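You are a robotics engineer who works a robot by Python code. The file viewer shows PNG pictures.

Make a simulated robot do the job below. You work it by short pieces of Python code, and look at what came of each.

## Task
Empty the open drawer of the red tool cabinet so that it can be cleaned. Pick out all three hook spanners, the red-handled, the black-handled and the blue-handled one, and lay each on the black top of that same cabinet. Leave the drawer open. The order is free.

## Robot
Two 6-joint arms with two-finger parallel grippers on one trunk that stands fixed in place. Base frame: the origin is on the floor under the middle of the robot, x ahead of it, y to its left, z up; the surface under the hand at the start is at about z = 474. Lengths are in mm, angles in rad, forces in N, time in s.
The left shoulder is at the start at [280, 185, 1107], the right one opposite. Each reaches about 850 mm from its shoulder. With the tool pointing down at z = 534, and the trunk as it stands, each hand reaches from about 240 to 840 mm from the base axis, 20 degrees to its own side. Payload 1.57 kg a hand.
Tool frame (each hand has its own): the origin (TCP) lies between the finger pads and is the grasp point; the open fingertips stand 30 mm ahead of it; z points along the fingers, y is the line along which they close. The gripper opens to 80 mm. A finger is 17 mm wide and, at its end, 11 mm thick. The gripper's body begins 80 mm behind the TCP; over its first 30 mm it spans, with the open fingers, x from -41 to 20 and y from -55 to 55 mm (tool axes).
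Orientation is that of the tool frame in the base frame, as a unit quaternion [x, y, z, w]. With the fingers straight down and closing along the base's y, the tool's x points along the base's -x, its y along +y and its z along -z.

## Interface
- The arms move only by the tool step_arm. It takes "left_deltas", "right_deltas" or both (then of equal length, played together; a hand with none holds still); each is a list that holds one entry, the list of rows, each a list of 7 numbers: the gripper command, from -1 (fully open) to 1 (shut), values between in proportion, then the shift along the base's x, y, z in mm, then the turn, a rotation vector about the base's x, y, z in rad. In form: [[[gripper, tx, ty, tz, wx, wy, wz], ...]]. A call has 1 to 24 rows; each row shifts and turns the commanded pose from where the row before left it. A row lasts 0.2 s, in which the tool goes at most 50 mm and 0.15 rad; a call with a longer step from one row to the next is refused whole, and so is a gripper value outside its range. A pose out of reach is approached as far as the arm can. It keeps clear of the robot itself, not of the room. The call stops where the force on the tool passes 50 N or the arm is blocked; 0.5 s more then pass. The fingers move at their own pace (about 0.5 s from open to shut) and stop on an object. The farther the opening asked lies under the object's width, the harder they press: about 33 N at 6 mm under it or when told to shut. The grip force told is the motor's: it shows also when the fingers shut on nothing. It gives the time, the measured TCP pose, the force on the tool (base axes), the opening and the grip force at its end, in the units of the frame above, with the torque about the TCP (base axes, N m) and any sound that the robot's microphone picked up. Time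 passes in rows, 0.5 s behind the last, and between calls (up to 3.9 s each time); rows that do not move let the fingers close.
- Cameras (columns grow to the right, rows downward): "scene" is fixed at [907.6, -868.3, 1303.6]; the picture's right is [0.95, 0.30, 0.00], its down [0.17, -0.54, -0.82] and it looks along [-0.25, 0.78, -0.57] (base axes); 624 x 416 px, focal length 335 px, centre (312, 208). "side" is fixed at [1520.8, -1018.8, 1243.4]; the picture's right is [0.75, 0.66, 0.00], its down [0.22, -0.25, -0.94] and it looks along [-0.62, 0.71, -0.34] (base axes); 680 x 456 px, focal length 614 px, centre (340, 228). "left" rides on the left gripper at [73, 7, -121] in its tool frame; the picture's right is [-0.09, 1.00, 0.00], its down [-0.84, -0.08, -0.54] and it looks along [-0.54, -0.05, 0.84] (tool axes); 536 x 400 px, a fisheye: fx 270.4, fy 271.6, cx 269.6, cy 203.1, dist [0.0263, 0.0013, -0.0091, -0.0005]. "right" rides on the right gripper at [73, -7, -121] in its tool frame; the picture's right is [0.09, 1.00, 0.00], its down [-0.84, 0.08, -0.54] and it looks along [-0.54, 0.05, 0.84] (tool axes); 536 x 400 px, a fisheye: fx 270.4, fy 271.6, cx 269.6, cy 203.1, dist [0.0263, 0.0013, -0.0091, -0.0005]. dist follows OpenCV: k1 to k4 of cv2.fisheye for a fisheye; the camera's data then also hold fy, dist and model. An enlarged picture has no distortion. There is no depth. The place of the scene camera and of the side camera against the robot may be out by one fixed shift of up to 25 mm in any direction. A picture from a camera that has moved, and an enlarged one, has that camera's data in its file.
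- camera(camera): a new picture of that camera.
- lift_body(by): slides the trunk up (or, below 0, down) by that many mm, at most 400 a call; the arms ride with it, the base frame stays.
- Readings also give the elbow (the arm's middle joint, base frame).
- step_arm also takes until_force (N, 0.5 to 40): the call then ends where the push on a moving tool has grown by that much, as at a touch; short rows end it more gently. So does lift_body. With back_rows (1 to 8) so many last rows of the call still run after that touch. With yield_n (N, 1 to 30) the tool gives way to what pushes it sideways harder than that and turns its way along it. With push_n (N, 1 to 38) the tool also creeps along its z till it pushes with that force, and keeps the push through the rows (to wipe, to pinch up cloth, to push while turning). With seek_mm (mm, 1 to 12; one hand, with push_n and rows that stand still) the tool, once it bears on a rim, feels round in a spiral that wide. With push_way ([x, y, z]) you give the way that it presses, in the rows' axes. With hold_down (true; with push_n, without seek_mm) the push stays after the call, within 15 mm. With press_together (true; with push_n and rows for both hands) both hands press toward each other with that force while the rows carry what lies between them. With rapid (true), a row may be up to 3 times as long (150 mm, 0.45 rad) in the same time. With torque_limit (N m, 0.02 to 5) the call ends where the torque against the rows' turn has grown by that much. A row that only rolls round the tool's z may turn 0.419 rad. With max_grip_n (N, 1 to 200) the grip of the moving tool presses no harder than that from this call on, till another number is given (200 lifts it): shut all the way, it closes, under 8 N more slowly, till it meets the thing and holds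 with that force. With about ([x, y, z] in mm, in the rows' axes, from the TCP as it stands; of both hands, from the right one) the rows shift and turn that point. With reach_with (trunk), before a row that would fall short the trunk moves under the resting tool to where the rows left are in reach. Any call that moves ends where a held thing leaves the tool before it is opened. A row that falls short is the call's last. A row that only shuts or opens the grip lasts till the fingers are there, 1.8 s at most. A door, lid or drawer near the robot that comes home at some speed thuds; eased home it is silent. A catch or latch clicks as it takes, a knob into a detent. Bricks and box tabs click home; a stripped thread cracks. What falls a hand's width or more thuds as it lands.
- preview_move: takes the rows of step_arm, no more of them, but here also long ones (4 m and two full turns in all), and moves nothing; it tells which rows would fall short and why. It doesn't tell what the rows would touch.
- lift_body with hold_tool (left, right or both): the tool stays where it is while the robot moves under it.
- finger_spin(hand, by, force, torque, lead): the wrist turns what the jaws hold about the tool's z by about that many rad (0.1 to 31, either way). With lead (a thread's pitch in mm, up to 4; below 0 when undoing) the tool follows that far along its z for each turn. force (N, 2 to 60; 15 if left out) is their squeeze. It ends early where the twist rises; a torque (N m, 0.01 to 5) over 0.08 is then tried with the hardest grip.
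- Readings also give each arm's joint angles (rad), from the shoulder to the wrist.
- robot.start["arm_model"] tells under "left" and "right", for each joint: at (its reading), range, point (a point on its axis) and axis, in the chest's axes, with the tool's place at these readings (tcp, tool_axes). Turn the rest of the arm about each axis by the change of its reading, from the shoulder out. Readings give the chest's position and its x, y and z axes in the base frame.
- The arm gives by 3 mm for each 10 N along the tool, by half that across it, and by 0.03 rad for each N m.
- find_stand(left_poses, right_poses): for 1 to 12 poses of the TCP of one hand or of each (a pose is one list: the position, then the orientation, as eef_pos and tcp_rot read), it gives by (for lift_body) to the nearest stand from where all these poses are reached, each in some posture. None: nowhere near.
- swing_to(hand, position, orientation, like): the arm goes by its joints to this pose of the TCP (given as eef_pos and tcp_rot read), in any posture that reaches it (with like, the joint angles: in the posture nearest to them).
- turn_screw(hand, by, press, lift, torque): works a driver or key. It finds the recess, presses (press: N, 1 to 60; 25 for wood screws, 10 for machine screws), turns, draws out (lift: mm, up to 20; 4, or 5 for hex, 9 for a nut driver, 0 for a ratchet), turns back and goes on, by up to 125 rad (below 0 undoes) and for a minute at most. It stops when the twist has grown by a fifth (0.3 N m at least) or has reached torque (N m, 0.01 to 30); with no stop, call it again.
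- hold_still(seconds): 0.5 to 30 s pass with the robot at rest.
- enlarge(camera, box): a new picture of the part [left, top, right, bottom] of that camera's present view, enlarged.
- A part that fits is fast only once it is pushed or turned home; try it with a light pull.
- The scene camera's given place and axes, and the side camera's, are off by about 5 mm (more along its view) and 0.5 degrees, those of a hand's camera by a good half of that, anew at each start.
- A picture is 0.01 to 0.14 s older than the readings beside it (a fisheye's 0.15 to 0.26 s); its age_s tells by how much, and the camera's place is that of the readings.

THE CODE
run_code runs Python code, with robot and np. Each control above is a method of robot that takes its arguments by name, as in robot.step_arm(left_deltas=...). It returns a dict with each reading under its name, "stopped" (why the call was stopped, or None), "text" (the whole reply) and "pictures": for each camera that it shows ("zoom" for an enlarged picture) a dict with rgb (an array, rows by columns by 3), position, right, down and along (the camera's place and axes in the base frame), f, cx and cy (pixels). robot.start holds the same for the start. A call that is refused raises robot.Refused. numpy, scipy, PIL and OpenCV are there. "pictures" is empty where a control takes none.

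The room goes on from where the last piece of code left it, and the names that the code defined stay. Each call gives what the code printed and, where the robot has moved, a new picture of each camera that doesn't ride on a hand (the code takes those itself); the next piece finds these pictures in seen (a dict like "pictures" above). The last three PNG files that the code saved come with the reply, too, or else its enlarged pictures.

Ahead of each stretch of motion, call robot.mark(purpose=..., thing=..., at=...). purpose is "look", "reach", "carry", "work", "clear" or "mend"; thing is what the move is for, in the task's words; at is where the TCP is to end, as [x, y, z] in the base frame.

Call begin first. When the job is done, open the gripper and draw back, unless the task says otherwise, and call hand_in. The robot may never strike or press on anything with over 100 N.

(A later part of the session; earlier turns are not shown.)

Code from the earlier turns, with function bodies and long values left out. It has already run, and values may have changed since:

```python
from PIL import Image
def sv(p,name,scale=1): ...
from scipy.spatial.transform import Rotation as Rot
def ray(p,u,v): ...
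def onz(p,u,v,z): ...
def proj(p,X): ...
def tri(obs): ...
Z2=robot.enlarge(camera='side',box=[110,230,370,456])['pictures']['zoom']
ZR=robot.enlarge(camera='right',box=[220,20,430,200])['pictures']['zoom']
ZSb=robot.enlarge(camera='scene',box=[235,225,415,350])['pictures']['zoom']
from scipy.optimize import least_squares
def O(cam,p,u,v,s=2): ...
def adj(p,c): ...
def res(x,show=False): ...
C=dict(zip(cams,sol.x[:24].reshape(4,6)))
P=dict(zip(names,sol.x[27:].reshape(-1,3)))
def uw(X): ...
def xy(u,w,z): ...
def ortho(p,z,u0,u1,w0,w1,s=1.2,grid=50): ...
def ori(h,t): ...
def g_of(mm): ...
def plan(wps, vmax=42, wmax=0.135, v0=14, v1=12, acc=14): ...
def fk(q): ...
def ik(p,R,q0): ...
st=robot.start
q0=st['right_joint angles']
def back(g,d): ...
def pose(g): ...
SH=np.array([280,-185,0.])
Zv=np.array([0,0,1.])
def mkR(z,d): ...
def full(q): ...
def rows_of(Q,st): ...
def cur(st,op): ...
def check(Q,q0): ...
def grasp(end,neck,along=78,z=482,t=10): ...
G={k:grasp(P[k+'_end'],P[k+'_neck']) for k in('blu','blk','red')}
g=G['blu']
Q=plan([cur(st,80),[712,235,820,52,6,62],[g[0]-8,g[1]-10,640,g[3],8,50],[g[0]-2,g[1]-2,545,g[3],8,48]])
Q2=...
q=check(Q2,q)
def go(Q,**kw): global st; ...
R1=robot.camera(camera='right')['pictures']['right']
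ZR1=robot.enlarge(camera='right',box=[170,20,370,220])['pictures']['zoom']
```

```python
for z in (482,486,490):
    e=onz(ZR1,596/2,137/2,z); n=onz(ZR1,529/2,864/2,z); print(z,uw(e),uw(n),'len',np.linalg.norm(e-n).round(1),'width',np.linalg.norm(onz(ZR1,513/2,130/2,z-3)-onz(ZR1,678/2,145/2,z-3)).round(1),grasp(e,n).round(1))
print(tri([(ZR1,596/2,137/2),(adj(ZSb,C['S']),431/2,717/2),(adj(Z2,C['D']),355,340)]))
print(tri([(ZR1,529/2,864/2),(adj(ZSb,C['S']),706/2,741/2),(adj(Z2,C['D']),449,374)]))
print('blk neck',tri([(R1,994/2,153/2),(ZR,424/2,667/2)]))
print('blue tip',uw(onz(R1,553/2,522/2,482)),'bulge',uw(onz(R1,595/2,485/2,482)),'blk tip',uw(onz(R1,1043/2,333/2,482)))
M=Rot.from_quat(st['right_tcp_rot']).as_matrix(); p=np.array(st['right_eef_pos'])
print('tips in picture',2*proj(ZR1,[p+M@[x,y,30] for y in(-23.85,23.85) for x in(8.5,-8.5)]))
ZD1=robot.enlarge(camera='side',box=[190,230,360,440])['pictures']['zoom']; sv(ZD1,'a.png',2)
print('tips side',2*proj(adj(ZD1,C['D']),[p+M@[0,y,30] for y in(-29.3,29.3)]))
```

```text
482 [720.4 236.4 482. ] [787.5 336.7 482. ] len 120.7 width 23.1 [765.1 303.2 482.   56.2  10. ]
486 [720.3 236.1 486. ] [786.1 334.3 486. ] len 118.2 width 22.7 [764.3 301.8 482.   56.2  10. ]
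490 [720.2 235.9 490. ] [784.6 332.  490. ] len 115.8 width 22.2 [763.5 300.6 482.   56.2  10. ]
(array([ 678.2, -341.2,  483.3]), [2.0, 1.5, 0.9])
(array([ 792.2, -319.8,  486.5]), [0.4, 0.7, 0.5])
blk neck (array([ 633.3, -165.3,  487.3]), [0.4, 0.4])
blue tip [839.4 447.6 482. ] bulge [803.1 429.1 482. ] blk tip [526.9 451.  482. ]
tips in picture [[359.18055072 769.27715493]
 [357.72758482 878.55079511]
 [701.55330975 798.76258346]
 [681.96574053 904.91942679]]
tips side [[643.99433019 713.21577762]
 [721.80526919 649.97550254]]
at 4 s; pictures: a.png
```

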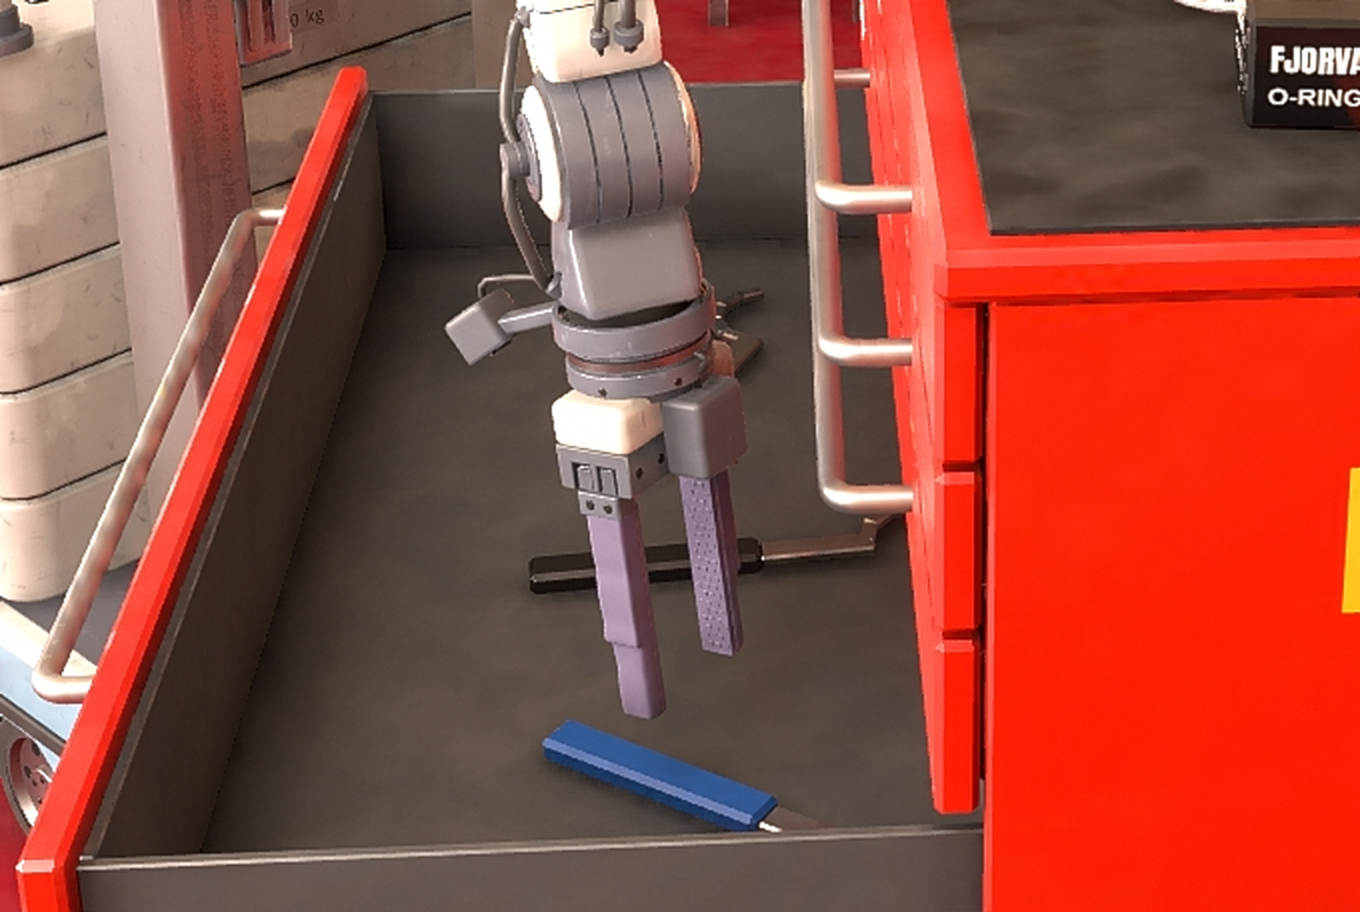

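```python
g=np.array([765.3,301.2,482.2,56,8]); G['blu']=g
robot.mark(purpose='reach',thing='blue-handled hook spanner',at=full(np.r_[g,0])[0].round(1).tolist())
Q=plan([cur(st,48),np.r_[g,42]],vmax=24,v0=16,v1=5,acc=9)
Q=np.vstack([Q,np.r_[g,42],np.r_[g,0]])
print(Q.round(1))
rows=rows_of(Q,st)
go(Q)
R2=robot.camera(camera='right')['pictures']['right']; sv(R2,'a.png',2)
ZD2=robot.enlarge(camera='side',box=[220,360,340,440])['pictures']['zoom']; sv(ZD2,'b.png',1)
```

```text
[[764.8 299.8 532.1  55.5   7.4  46.8]
 [765.  300.3 514.   55.7   7.6  45.1]
 [765.2 300.8 496.6  55.9   7.8  43.4]
 [765.3 301.1 486.   56.    8.   42.4]
 [765.3 301.2 482.2  56.    8.   42. ]
 [765.3 301.2 482.2  56.    8.   42. ]
 [765.3 301.2 482.2  56.    8.    0. ]]
stopped None t 6.3 pad [7.638e+02 3.019e+02 4.827e+02 5.620e+01 8.200e+00 3.000e-01] F [-0.1, 0.3, 0.1] T [0.01, 0.03, 0.03] grip 26.0 q [0.33, 1.892, 0.0, 0.778, 0.216, 0.356, -0.723] chest [280.0, -0.1, 1110.3]
at 6 s; pictures: scene, side, a.png, b.png
```

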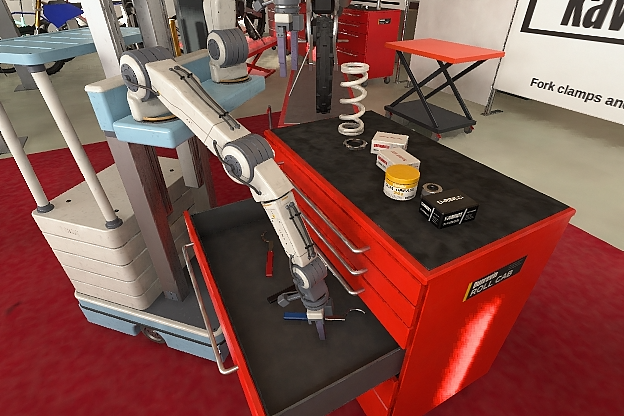

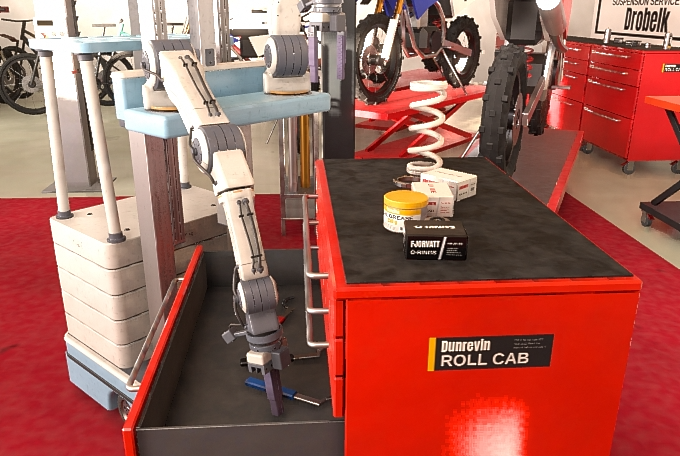

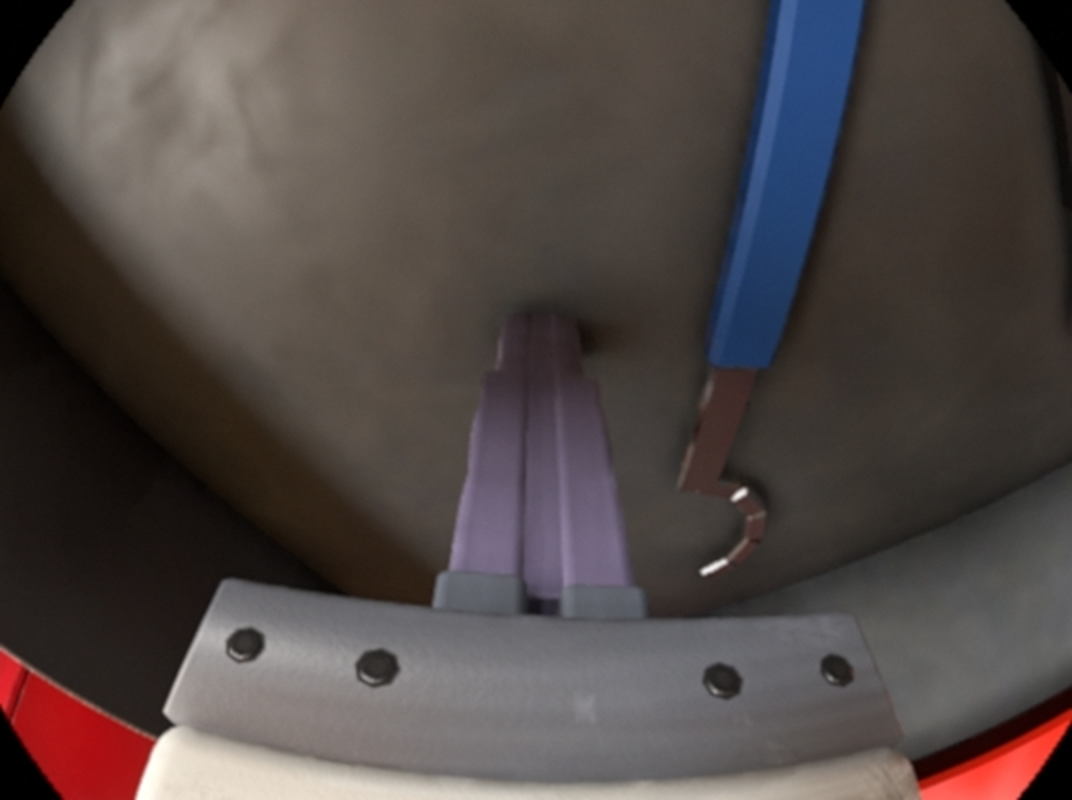

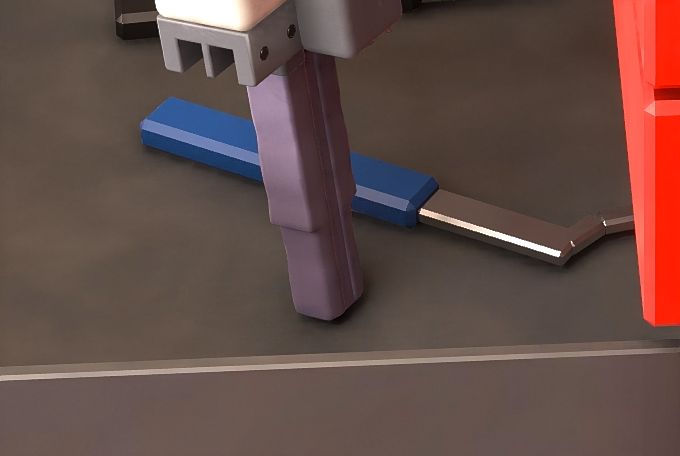

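```python
np.set_printoptions(suppress=True)
print(st['text'])
R2=robot.camera(camera='right')['pictures']['right']
ZR2=robot.enlarge(camera='right',box=[220,0,520,300])['pictures']['zoom']; sv(ZR2,'a.png',2)
ZS2=robot.enlarge(camera='scene',box=[235,225,415,350])['pictures']['zoom']; sv(ZS2,'b.png',2)
Image.fromarray(ortho(R2,485,600,900,200,520,s=3,grid=20)).save('c.png')
print('side: end',uw(onz(adj(ZD2,C['D']),160,108,486)),'neck',uw(onz(adj(ZD2,C['D']),422,189,486)))
```

```text
t: 6.3
left_eef_pos: [535.5, 65.3, 1102.3]
left_tcp_rot: [-0.001, 1.0, 0.0, 0.0]
left_wrist_force: [-0.4, 0.8, 0.2]
left_mean force: [-0.13, 0.06, -0.03]
left_ft_torque: [0.0, -0.04, 0.01]
left_opening: 80.0
left_grasp_force: 0.0
left_joint angles: [-0.438, -0.073, 0.0, 2.162, 0.0, 1.054, 0.438]
left_elbow: [290.7, 180.6, 1437.9]
right_eef_pos: [750.1, -327.5, 507.4]
right_tcp_rot: [-0.097, 0.993, 0.011, 0.071]
right_wrist_force: [-0.1, 0.3, 0.1]
right_mean force: [0.18, 0.01, -0.36]
right_ft_torque: [0.01, 0.03, 0.03]
right_opening: 0.3
right_grasp_force: 26.0
right_joint angles: [0.33, 1.892, 0.0, 0.778, 0.216, 0.356, -0.723]
right_elbow: [563.4, -280.8, 970.6]
right joints allow a turn about the tool's z of: [3.665, -2.269]
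trunk travel left (down, up): [-702.0, 288.0]
chest position: [280.0, -0.1, 1110.3]
chest axes: [[1.0, 0.0, -0.0001], [0.0, 1.0, 0.0], [0.0001, 0.0, 1.0]]
side: end [653.5 236.1 486. ] neck [711.6 334.7 486. ]
at 6 s; pictures: a.png, b.png, c.png
```

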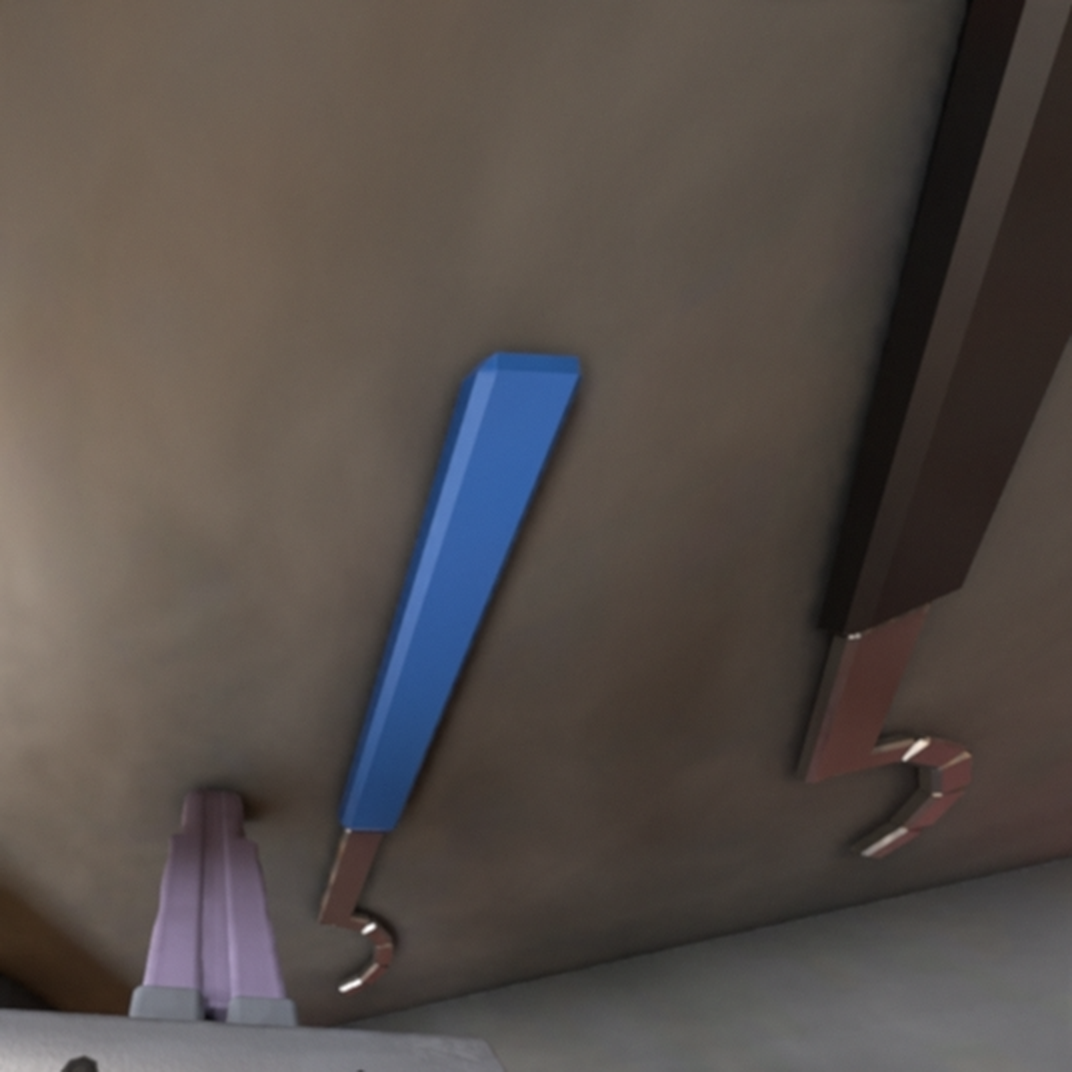

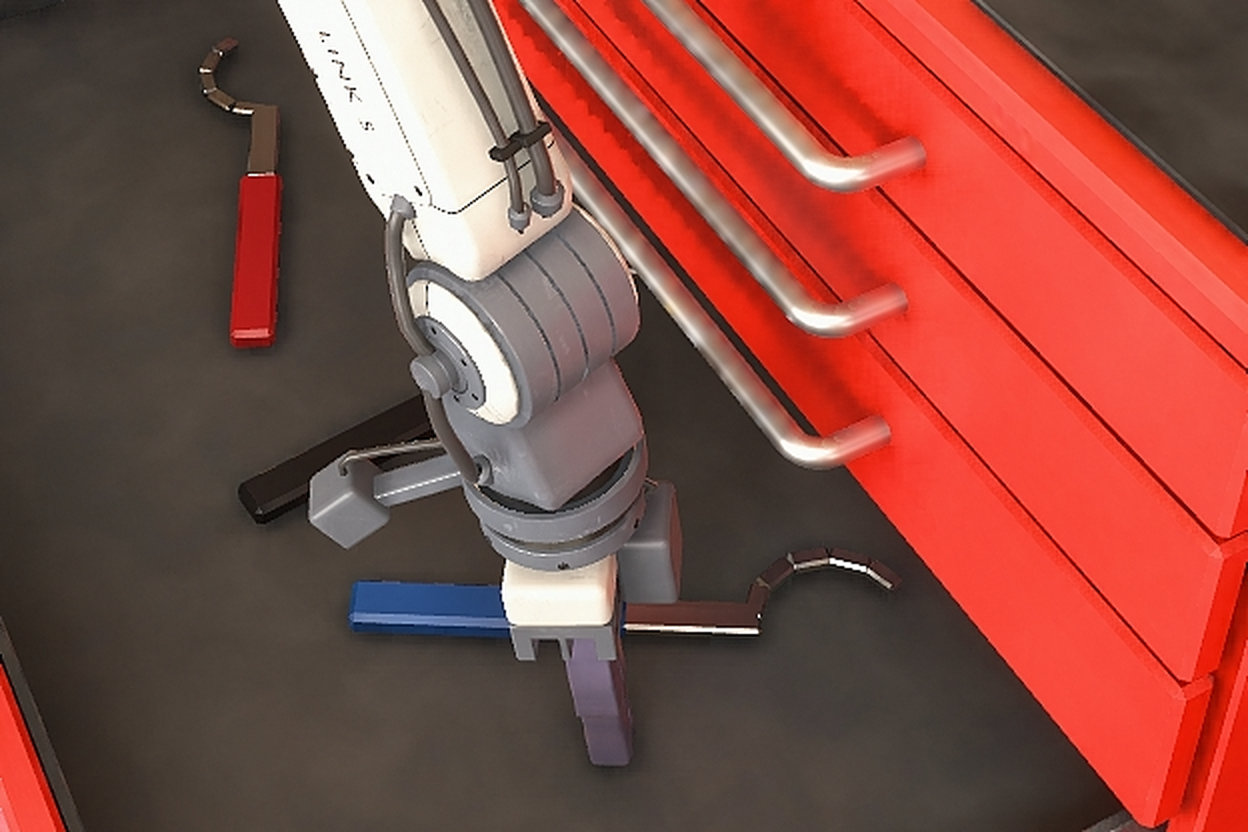

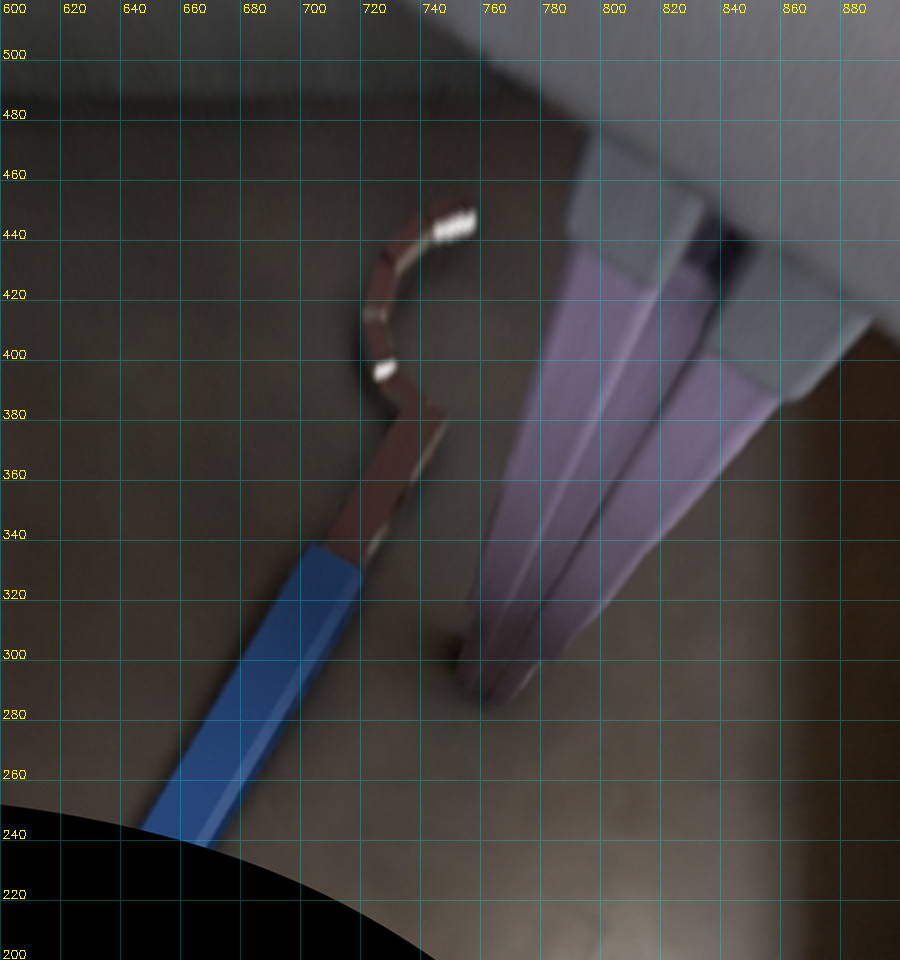

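```python
e=onz(ZR2,538/2,373/2,486); n=onz(ZR2,371/2,830/2,486); print(uw(e),uw(n))
print(tri([(ZR2,538/2,373/2),(adj(ZD2,C['D']),160,108),(adj(ZS2,C['S']),358/2,597/2)]))
g=grasp(e,n,z=482,t=6); g[:2]+=[0.6,-0.4]; print(g); G['blu']=g
c=cur(st,0)
Q=plan([c,[c[0]-12,c[1]-1,510,56.5,7.5,36],[g[0]+22,g[1]-2,522,g[3],6,46],[g[0]+1,g[1],508,g[3],6,46],np.r_[g,46]],vmax=20,v0=12,v1=5,acc=6)
check(Q,st['right_joint angles'])
print(robot.preview_move(right_deltas=[rows_of(Q,st)])['text'])
```

```text
[650.8 232.2 486. ] [711.4 334.7 486. ]
(array([ 626.7, -294.3,  484.3]), [3.0, 0.9, 2.3])
[691.87854712 300.26618943 482.          59.40759216   6.        ]
[762 302 493  56   8  14] q [ 0.32  1.82  0.9   0.22  0.31 -0.72] e0 roll -0.2 wr [742. 274. 740.] fo [669. 237. 921.]
[755 301 507  56   8  32] q [ 0.31  1.75  1.02  0.2   0.26 -0.7 ] e0 roll -0.7 wr [735. 276. 755.] fo [670. 243. 939.]
[741 300 516  57   7  41] q [ 0.29  1.7   1.13  0.16  0.22 -0.66] e0 roll -1.3 wr [721. 280. 765.] fo [667. 250. 953.]
[724 299 521  59   6  45] q [ 0.27  1.66  1.22  0.11  0.17 -0.62] e0 roll -1.7 wr [706. 283. 770.] fo [661. 257. 961.]
[707 299 521  59   6  46] q [ 0.24  1.64  1.29  0.05  0.12 -0.54] e0 roll -2.2 wr [688. 286. 769.] fo [653. 264. 963.]
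[694 300 510  59   6  46] q [ 0.22  1.67  1.3   0.01  0.08 -0.48] e0 roll -2.4 wr [674. 288. 759.] fo [645. 269. 954.]
[692 300 496  59   6  46] q [ 0.22  1.71  1.25  0.02  0.09 -0.49] e0 roll -2.3 wr [673. 287. 745.] fo [642. 268. 940.]
[692 300 486  59   6  46] q [ 0.22  1.75  1.2   0.03  0.1  -0.49] e0 roll -2.3 wr [673. 287. 735.] fo [640. 267. 930.]
[692 300 482  59   6  46] q [ 0.22  1.76  1.18  0.03  0.1  -0.5 ] e0 roll -2.3 wr [673. 287. 731.] fo [640. 266. 925.]
every row is in reach
at 6 s; pictures: scene, side
```

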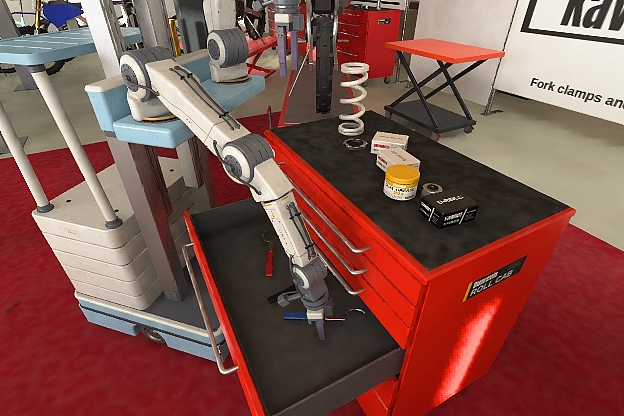

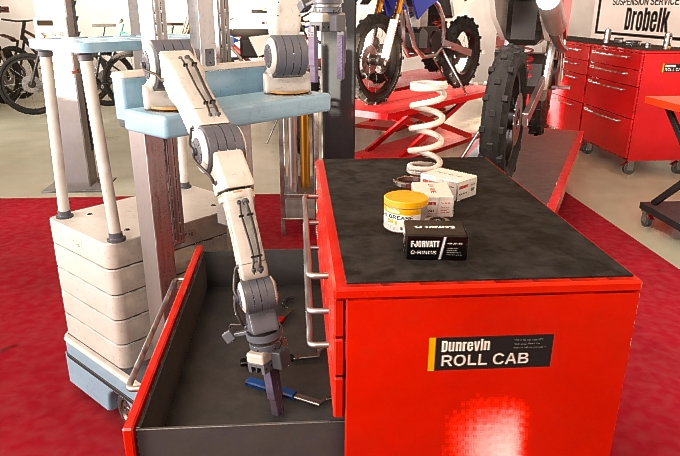

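```python
g[2]=482.6
Q[:,2]+=0.6
robot.mark(purpose='mend',thing='blue-handled hook spanner',at=full(np.r_[g,0])[0].round(1).tolist())
go(Q)
R3=robot.camera(camera='right')['pictures']['right']; sv(R3,'a.png',2)
```

```text
stopped None t 8.5 pad [692.7 301.3 481.5  59.5   4.9  44.8] F [-0.7, -0.4, 0.2] T [0.02, 0.01, -0.01] grip 0.1 q [0.213, 1.777, 0.0, 1.159, -0.035, 0.112, -0.435] chest [280.0, -0.1, 1110.3]
at 9 s; pictures: scene, side, a.png
```

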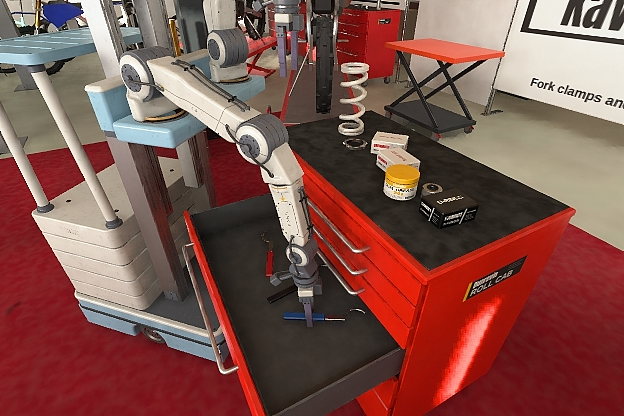

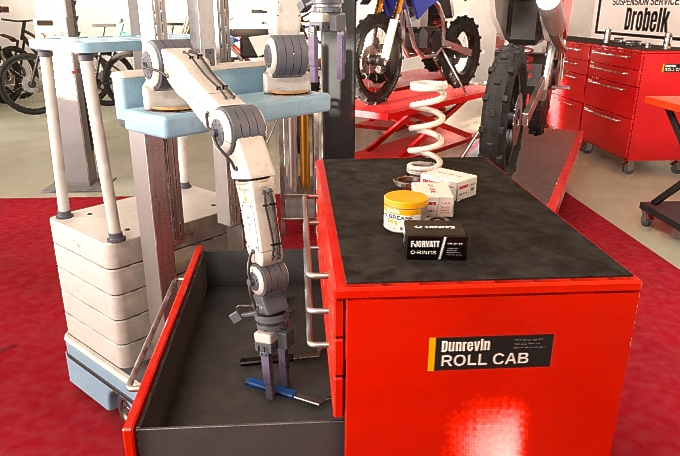

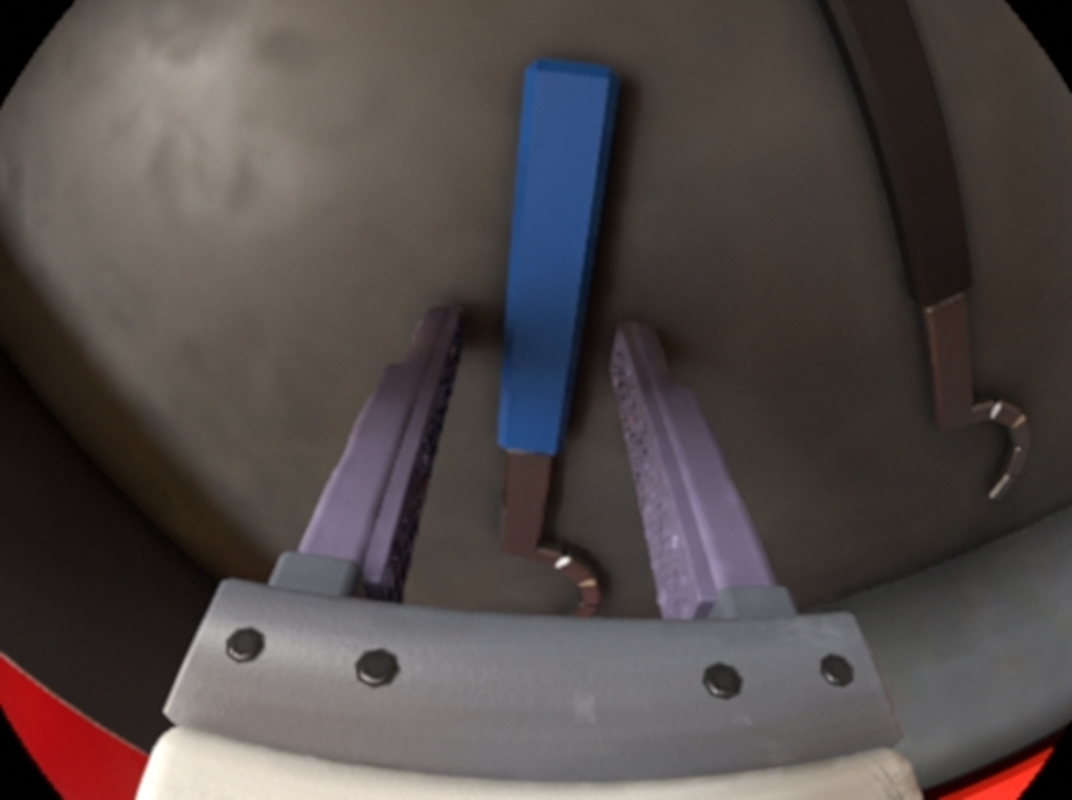

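```python
def grip(mm,**kw):
    global st
    st=robot.step_arm(right_deltas=[[[g_of(mm),0,0,0,0,0,0]]],**kw)
    print('stopped',st['stopped'],'pad',cur(st,st['right_opening']).round(1),'F',st['right_wrist_force'],'T',st['right_ft_torque'],'grip',st['right_grasp_force'])
robot.mark(purpose='reach',thing='blue-handled hook spanner',at=st['right_eef_pos'])
grip(0)
R4=robot.camera(camera='right')['pictures']['right']; sv(R4,'a.png',1.5)
c=cur(st,0); tg=c[4]; hz=c[2]-474
Q2=plan([c,[c[0],c[1]-6,508,58,tg,0],[706,255,560,40,4,0],[716,245,670,30,3,0],[712,262,810,14,4,0],[682,345,898,2,tg,0],[655,448,892,-2,tg,0],[650,466,842.5+hz+10,-2,tg,0]],v0=10,v1=8,acc=11)
check(Q2,st['right_joint angles'])
print(robot.preview_move(right_deltas=[rows_of(Q2,st)])['text'])
```

```text
stopped None pad [692.5 300.9 481.1  59.5   4.7  21.6] F [0.7, 0.3, 0.1] T [0.02, 0.02, 0.02] grip 33.2
[692 299 491  59   5   0] q [ 0.22  1.73  1.2   0.05  0.13 -0.52] e0 roll -1.6 wr [678. 288. 740.] fo [643. 266. 934.]
[693 294 511  58   5   0] q [ 0.23  1.66  1.3   0.02  0.1  -0.47] e0 roll -1.7 wr [677. 284. 760.] fo [648. 265. 955.]
[696 279 530  52   5   0] q [ 0.26  1.6   1.4   0.    0.07 -0.39] e0 roll -1.6 wr [680. 270. 779.] fo [655. 255. 975.]
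[702 263 545  44   4   0] q [ 0.3   1.55  1.46 -0.    0.06 -0.29] e0 roll -1.2 wr [686. 254. 795.] fo [663. 242. 991.]
[709 252 577  38   4   0] q [ 0.33  1.45  1.55  0.    0.07 -0.2 ] e0 roll -0.7 wr [694. 245. 827.] fo [ 669.  233. 1023.]
[713 247 618  34   3   0] q [ 0.35  1.33  1.64  0.01  0.11 -0.16] e0 roll -0.5 wr [700. 241. 868.] fo [ 671.  227. 1063.]
[716 245 659  31   3   0] q [ 0.35  1.22  1.73  0.01  0.15 -0.12] e0 roll -0.3 wr [704. 239. 909.] fo [ 668.  223. 1103.]
[716 246 701  27   3   0] q [ 0.35  1.1   1.8   0.    0.19 -0.04] e0 roll -0.1 wr [704. 240. 950.] fo [ 660.  220. 1143.]
[715 250 742  22   3   0] q [ 0.34  0.98  1.86 -0.01  0.24  0.07] e0 roll 0.1 wr [701. 244. 992.] fo [ 649.  219. 1181.]
[713 256 783  17   4   0] q [ 0.32  0.87  1.9  -0.03  0.31  0.19] e0 roll 0.0 wr [ 698.  251. 1032.] fo [ 634.  219. 1217.]
[711 266 823  12   4   0] q [ 0.29  0.77  1.92 -0.05  0.39  0.32] e0 roll 0.0 wr [ 693.  262. 1072.] fo [ 616.  221. 1250.]
[703 287 858   8   4   0] q [ 0.24  0.69  1.91 -0.07  0.47  0.46] e0 roll 0.0 wr [ 684.  284. 1107.] fo [ 597.  231. 1277.]
[692 315 886   5   5   0] q [ 0.16  0.63  1.88 -0.08  0.56  0.61] e0 roll 0.0 wr [ 672.  314. 1135.] fo [ 578.  246. 1296.]
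[680 352 898   2   5   0] q [ 0.08  0.64  1.82 -0.09  0.62  0.75] e0 roll 0.0 wr [ 659.  351. 1147.] fo [ 564.  269. 1300.]
[669 392 897   0   5   0] q [-0.01  0.68  1.73 -0.1   0.68  0.87] e0 roll 0.0 wr [ 649.  392. 1146.] fo [ 556.  298. 1293.]
[659 431 894  -2   5   0] q [-0.08  0.74  1.62 -0.1   0.73  0.97] e0 roll 0.0 wr [ 639.  432. 1144.] fo [ 548.  325. 1284.]
[653 456 884  -2   5   0] q [-0.12  0.8   1.54 -0.1   0.76  1.01] e0 roll 0.0 wr [ 632.  457. 1133.] fo [ 545.  345. 1271.]
[651 463 867  -2   5   0] q [-0.14  0.84  1.52 -0.1   0.73  1.03] e0 roll 0.0 wr [ 630.  464. 1116.] fo [ 546.  354. 1257.]
[650 466 860  -2   5   0] q [-0.14  0.86  1.51 -0.1   0.72  1.04] e0 roll 0.0 wr [ 629.  467. 1109.] fo [ 547.  357. 1251.]
every row is in reach
at 9 s; pictures: scene, side, a.png
```

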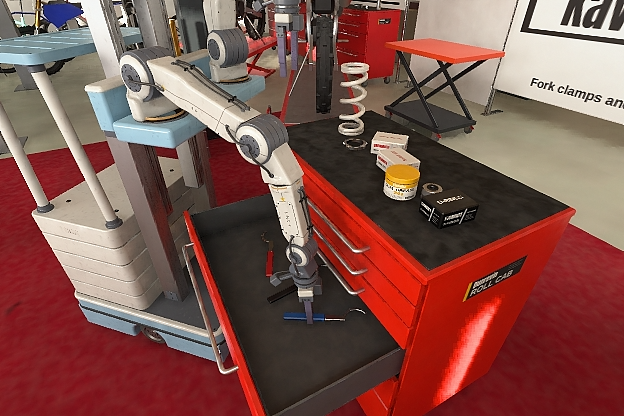

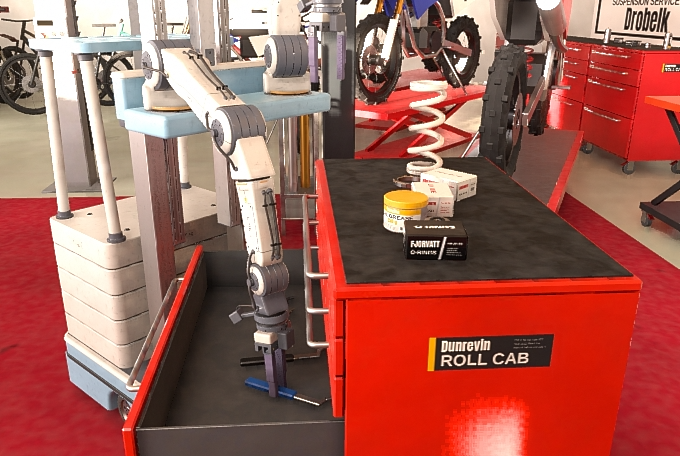

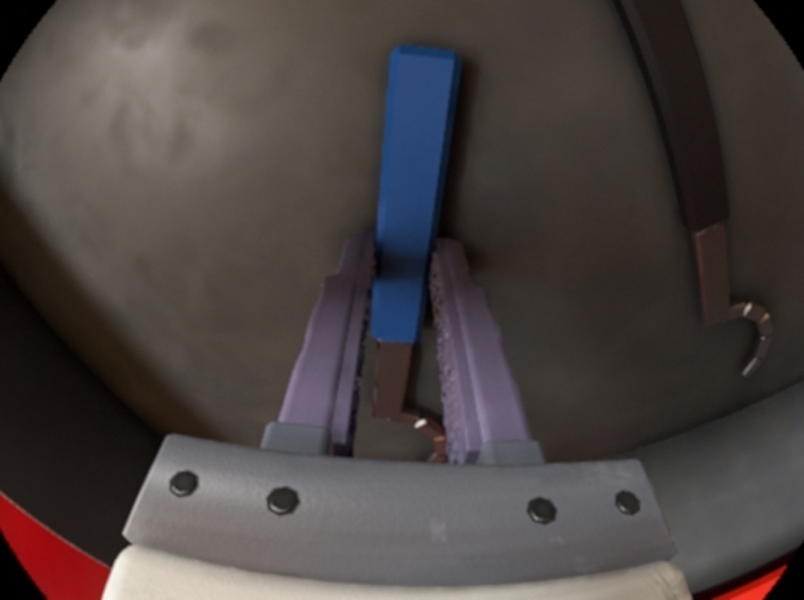

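```python
SP=np.array([[-80,-12],[-80,12],[95,-9],[105,28],[122,41],[145,38],[162,24],[168,8]])
def hookcheck(Q):
    for q in Q:
        h=np.radians(q[3]); Rm=np.array([[np.cos(h),-np.sin(h)],[np.sin(h),np.cos(h)]]); X=SP@Rm.T+q[:2]
        print('z %.0f  u %.0f..%.0f  w %.0f..%.0f'%(q[2],X[:,0].min(),X[:,0].max(),X[:,1].min(),X[:,1].max()))
Q2=plan([c,[c[0],c[1]-6,508,58,tg,0],[708,250,560,34,4,0],[718,240,660,20,3,0],[712,260,810,10,4,0],[682,340,898,1,tg,0],[655,448,892,-2,tg,0],[650,466,842.5+hz+10,-2,tg,0]],v0=10,v1=8,acc=11)
hookcheck(Q2)
robot.mark(purpose='carry',thing='blue-handled hook spanner',at=full([650,466,842.5+hz,-2,tg])[0].round(1).tolist())
go(Q2)
R5=robot.camera(camera='right')['pictures']['right']; sv(R5,'a.png',1.5)
sv(robot.enlarge(camera='scene',box=[310,150,480,270])['pictures']['zoom'],'b.png',1.5)
```

```text
z 491  u 641..772  w 224..451
z 511  u 640..776  w 220..443
z 528  u 637..793  w 210..422
z 539  u 635..815  w 201..396
z 552  u 635..836  w 196..371
z 583  u 636..854  w 196..350
z 624  u 638..867  w 198..335
z 665  u 639..874  w 202..324
z 706  u 637..876  w 208..320
z 747  u 635..877  w 216..319
z 787  u 633..877  w 227..321
z 826  u 629..875  w 242..325
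z 861  u 621..868  w 267..340
z 889  u 610..858  w 299..362
z 898  u 598..846  w 340..394
z 897  u 588..837  w 382..431
z 894  u 579..827  w 419..468
z 884  u 572..821  w 444..493
z 867  u 570..819  w 451..500
z 860  u 570..818  w 454..503
stopped None t 13.9 pad [651.6 467.4 859.3  -1.8   4.9  21.6] F [-1.1, -0.7, -1.4] T [0.02, 0.01, -0.01] grip 33.2 q [-0.14, 0.869, 0.0, 1.511, -0.11, 0.717, 1.038] chest [280.0, -0.1, 1110.3]
at 14 s; pictures: scene, side, a.png, b.png
```

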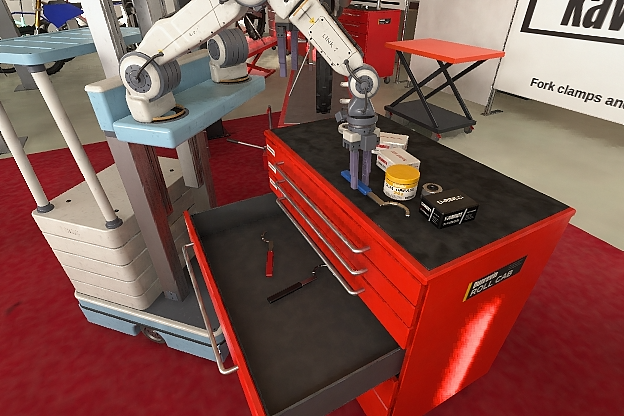

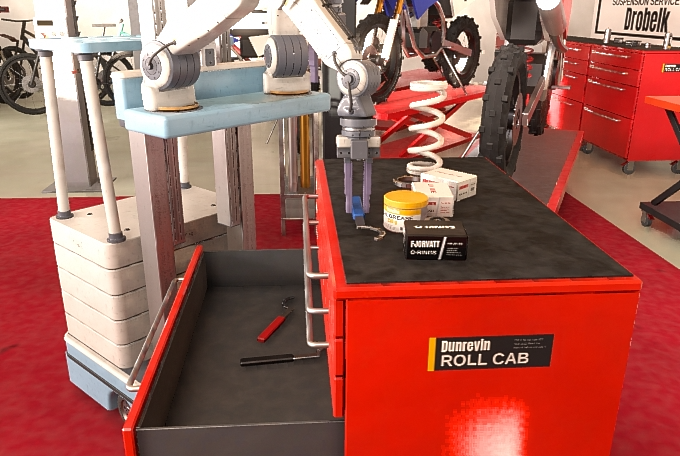

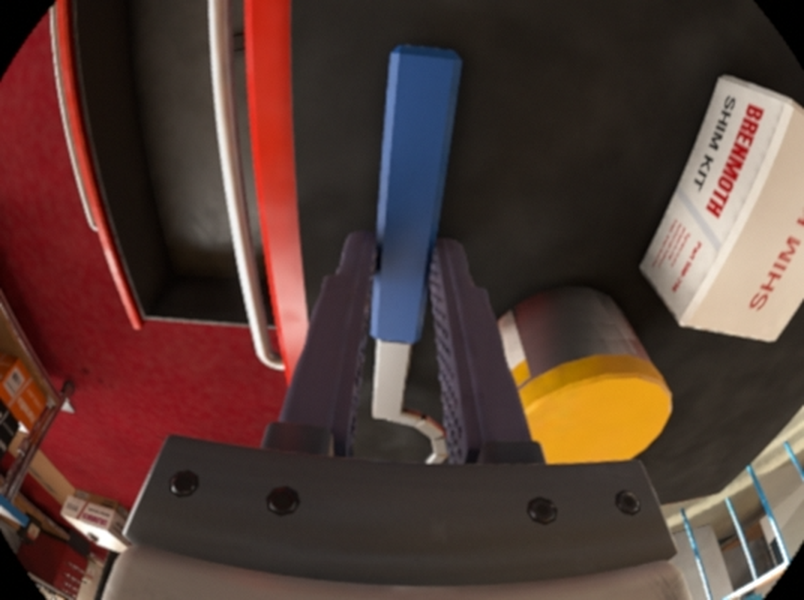

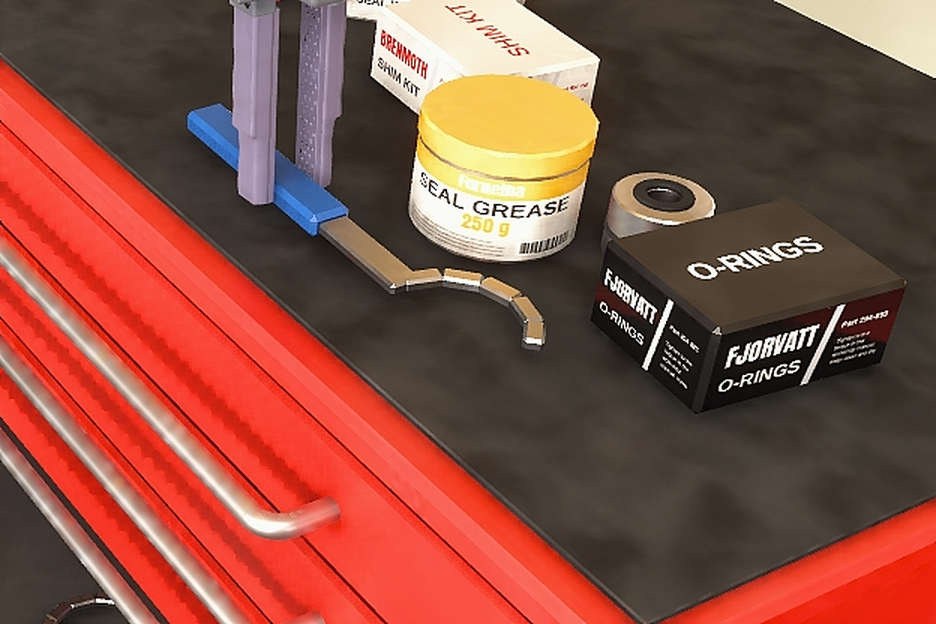

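```python
def lower(n=5,step=3):
    global st
    st=robot.step_arm(right_deltas=[[[1,0,0,-step,0,0,0]]*n],until_force=3)
    print('stopped',st['stopped'],'pad',cur(st,st['right_opening']).round(1),'F',st['right_wrist_force'],'T',st['right_ft_torque'])
lower()
sv(robot.enlarge(camera='side',box=[320,180,430,255])['pictures']['zoom'],'b.png',1.5)
c=cur(st,38); g=G['blk'].copy(); g[:2]+=[-1,0]; g[4]=8
Q=plan([c,[c[0],c[1]-3,c[2]+32,0,c[4],40],[625,385,915,28,4,46],[592,285,860,62,3,50],[574,268,720,90,6,52],[g[0],g[1]-4,560,g[3],g[4],52],[g[0],g[1]-1,525,g[3],g[4],52]],wmax=.14,v0=14,v1=10)
check(np.vstack([Q,np.r_[g,46]]),st['right_joint angles']); print(len(Q))
print(robot.preview_move(right_deltas=[rows_of(Q,st)])['text'])
```

```text
stopped stopped in row 5 (right hand): the force on the tool changed by as much as was asked; the commanded pose now lies on the row's line, as far along as the tool got pad [651.2 466.3 852.6  -1.8   4.8  21.6] F [0.3, 0.4, -2.1] T [0.03, 0.02, 0.02]
[651 466 866  -1   5  39] q [-0.14  0.85  1.51 -0.1   0.73  1.02] e0 roll 0.0 wr [ 630.  466. 1115.] fo [ 546.  355. 1256.]
[651 460 891   2   5  41] q [-0.13  0.79  1.54 -0.09  0.77  0.95] e0 roll 0.0 wr [ 630.  459. 1140.] fo [ 542.  345. 1275.]
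[644 439 904   9   5  43] q [-0.11  0.71  1.64 -0.08  0.73  0.79] e0 roll 0.0 wr [ 624.  436. 1154.] fo [ 536.  326. 1293.]
[636 417 911  17   4  44] q [-0.09  0.64  1.75 -0.06  0.69  0.62] e0 roll 0.0 wr [ 618.  411. 1160.] fo [ 531.  308. 1305.]
[628 394 915  25   4  46] q [-0.06  0.58  1.85 -0.05  0.65  0.45] e0 roll 0.0 wr [ 612.  386. 1164.] fo [ 526.  290. 1314.]
[620 371 914  33   4  47] q [-0.03  0.53  1.95 -0.03  0.6   0.27] e0 roll 0.0 wr [ 606.  362. 1163.] fo [ 523.  273. 1319.]
[612 343 906  40   4  48] q [ 0.01  0.5   2.05 -0.01  0.53  0.08] e0 roll 0.0 wr [ 601.  333. 1155.] fo [ 522.  256. 1320.]
[605 317 892  48   3  49] q [ 0.05  0.49  2.15  0.01  0.45 -0.12] e0 roll 0.0 wr [ 595.  306. 1142.] fo [ 524.  242. 1315.]
[597 295 875  56   3  49] q [ 0.09  0.5   2.22  0.04  0.36 -0.32] e0 roll 0.0 wr [ 590.  284. 1124.] fo [ 528.  233. 1306.]
[591 283 856  64   3  50] q [ 0.11  0.54  2.27  0.07  0.28 -0.5 ] e0 roll -0.1 wr [ 584.  272. 1105.] fo [ 534.  232. 1293.]
[585 277 829  71   3  51] q [ 0.11  0.61  2.3   0.07  0.18 -0.64] e0 roll -1.0 wr [ 577.  267. 1079.] fo [ 542.  239. 1272.]
[581 273 795  79   4  51] q [ 0.1   0.72  2.31 -0.    0.05 -0.7 ] e0 roll -2.1 wr [ 569.  264. 1045.] fo [ 552.  250. 1242.]
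[576 269 755  86   5  52] q [ 0.1   0.85  2.3  -0.   -0.07 -0.82] e0 roll -2.6 wr [ 564.  259. 1005.] fo [ 565.  260. 1203.]
[574 268 715  90   6  52] q [ 0.12  0.99  2.25 -0.17 -0.17 -0.75] e0 roll -2.0 wr [565. 252. 964.] fo [ 580.  264. 1161.]
[572 271 674  93   7  52] q [ 0.14  1.12  2.18 -0.29 -0.24 -0.69] e0 roll -1.1 wr [569. 248. 923.] fo [ 594.  267. 1119.]
[571 278 634  95   7  52] q [ 0.14  1.25  2.08 -0.35 -0.28 -0.67] e0 roll -0.5 wr [571. 248. 883.] fo [ 601.  271. 1077.]
[570 284 594  96   8  52] q [ 0.13  1.38  1.97 -0.37 -0.29 -0.66] e0 roll -0.4 wr [572. 252. 842.] fo [ 603.  276. 1036.]
[570 289 558  96   8  52] q [ 0.12  1.49  1.85 -0.38 -0.29 -0.65] e0 roll -0.4 wr [572. 257. 806.] fo [ 602.  280. 1000.]
[570 291 535  96   8  52] q [ 0.11  1.56  1.77 -0.38 -0.28 -0.64] e0 roll -0.5 wr [571. 259. 783.] fo [600. 282. 977.]
[570 292 525  96   8  52] q [ 0.11  1.59  1.74 -0.37 -0.28 -0.64] e0 roll -0.6 wr [571. 260. 773.] fo [599. 283. 968.]
[570 293 482  96   8  46] q [ 0.1   1.72  1.58 -0.35 -0.25 -0.64] e0 roll -1.1 wr [568. 264. 730.] fo [592. 283. 926.]
20
every row is in reach
at 15 s; pictures: scene, side, b.png
```

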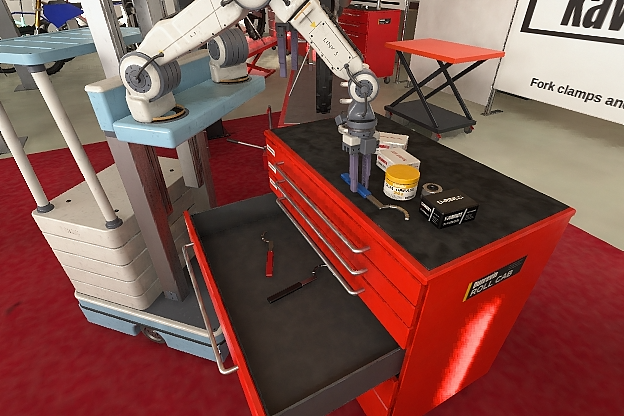

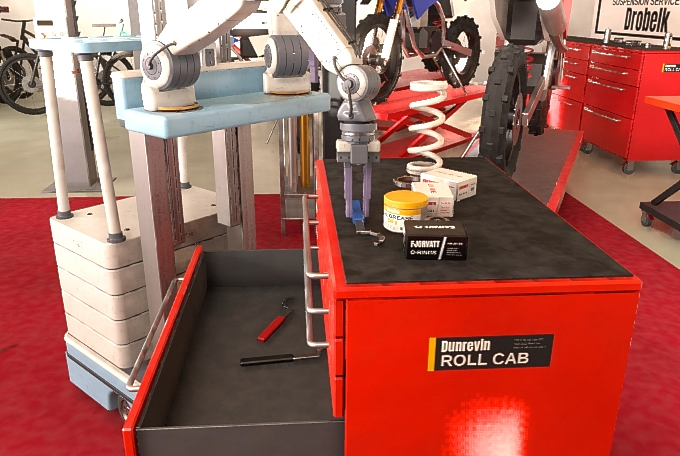

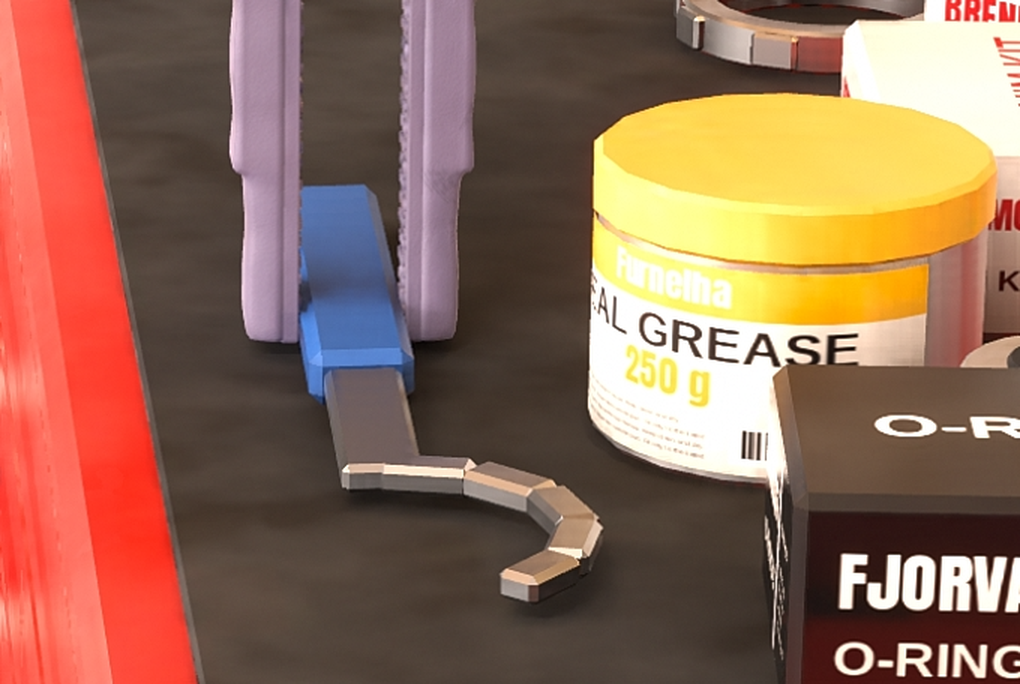

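```python
robot.mark(purpose='clear',thing='blue-handled hook spanner',at=st['right_eef_pos'])
grip(39)
Q[:2,5]=39
robot.mark(purpose='reach',thing='black-handled hook spanner',at=full(g)[0].round(1).tolist())
go(Q)
R6=robot.camera(camera='right')['pictures']['right']; sv(R6,'a.png',2)
ZR6=robot.enlarge(camera='right',box=[170,20,370,220])['pictures']['zoom']; sv(ZR6,'b.png',2)
```

```text
stopped None pad [651.4 466.5 852.9  -1.8   4.9  38.4] F [0.2, 0.2, 0.2] T [0.01, -0.01, 0.04] grip 0.0
stopped None t 20.4 pad [569.8 291.1 523.8  95.8   7.6  52.9] F [0.7, -0.2, 0.9] T [-0.01, -0.01, -0.02] grip 0.0 q [0.115, 1.602, 0.0, 1.723, -0.394, -0.279, -0.618] chest [280.0, -0.1, 1110.3]
at 20 s; pictures: scene, side, a.png, b.png
```

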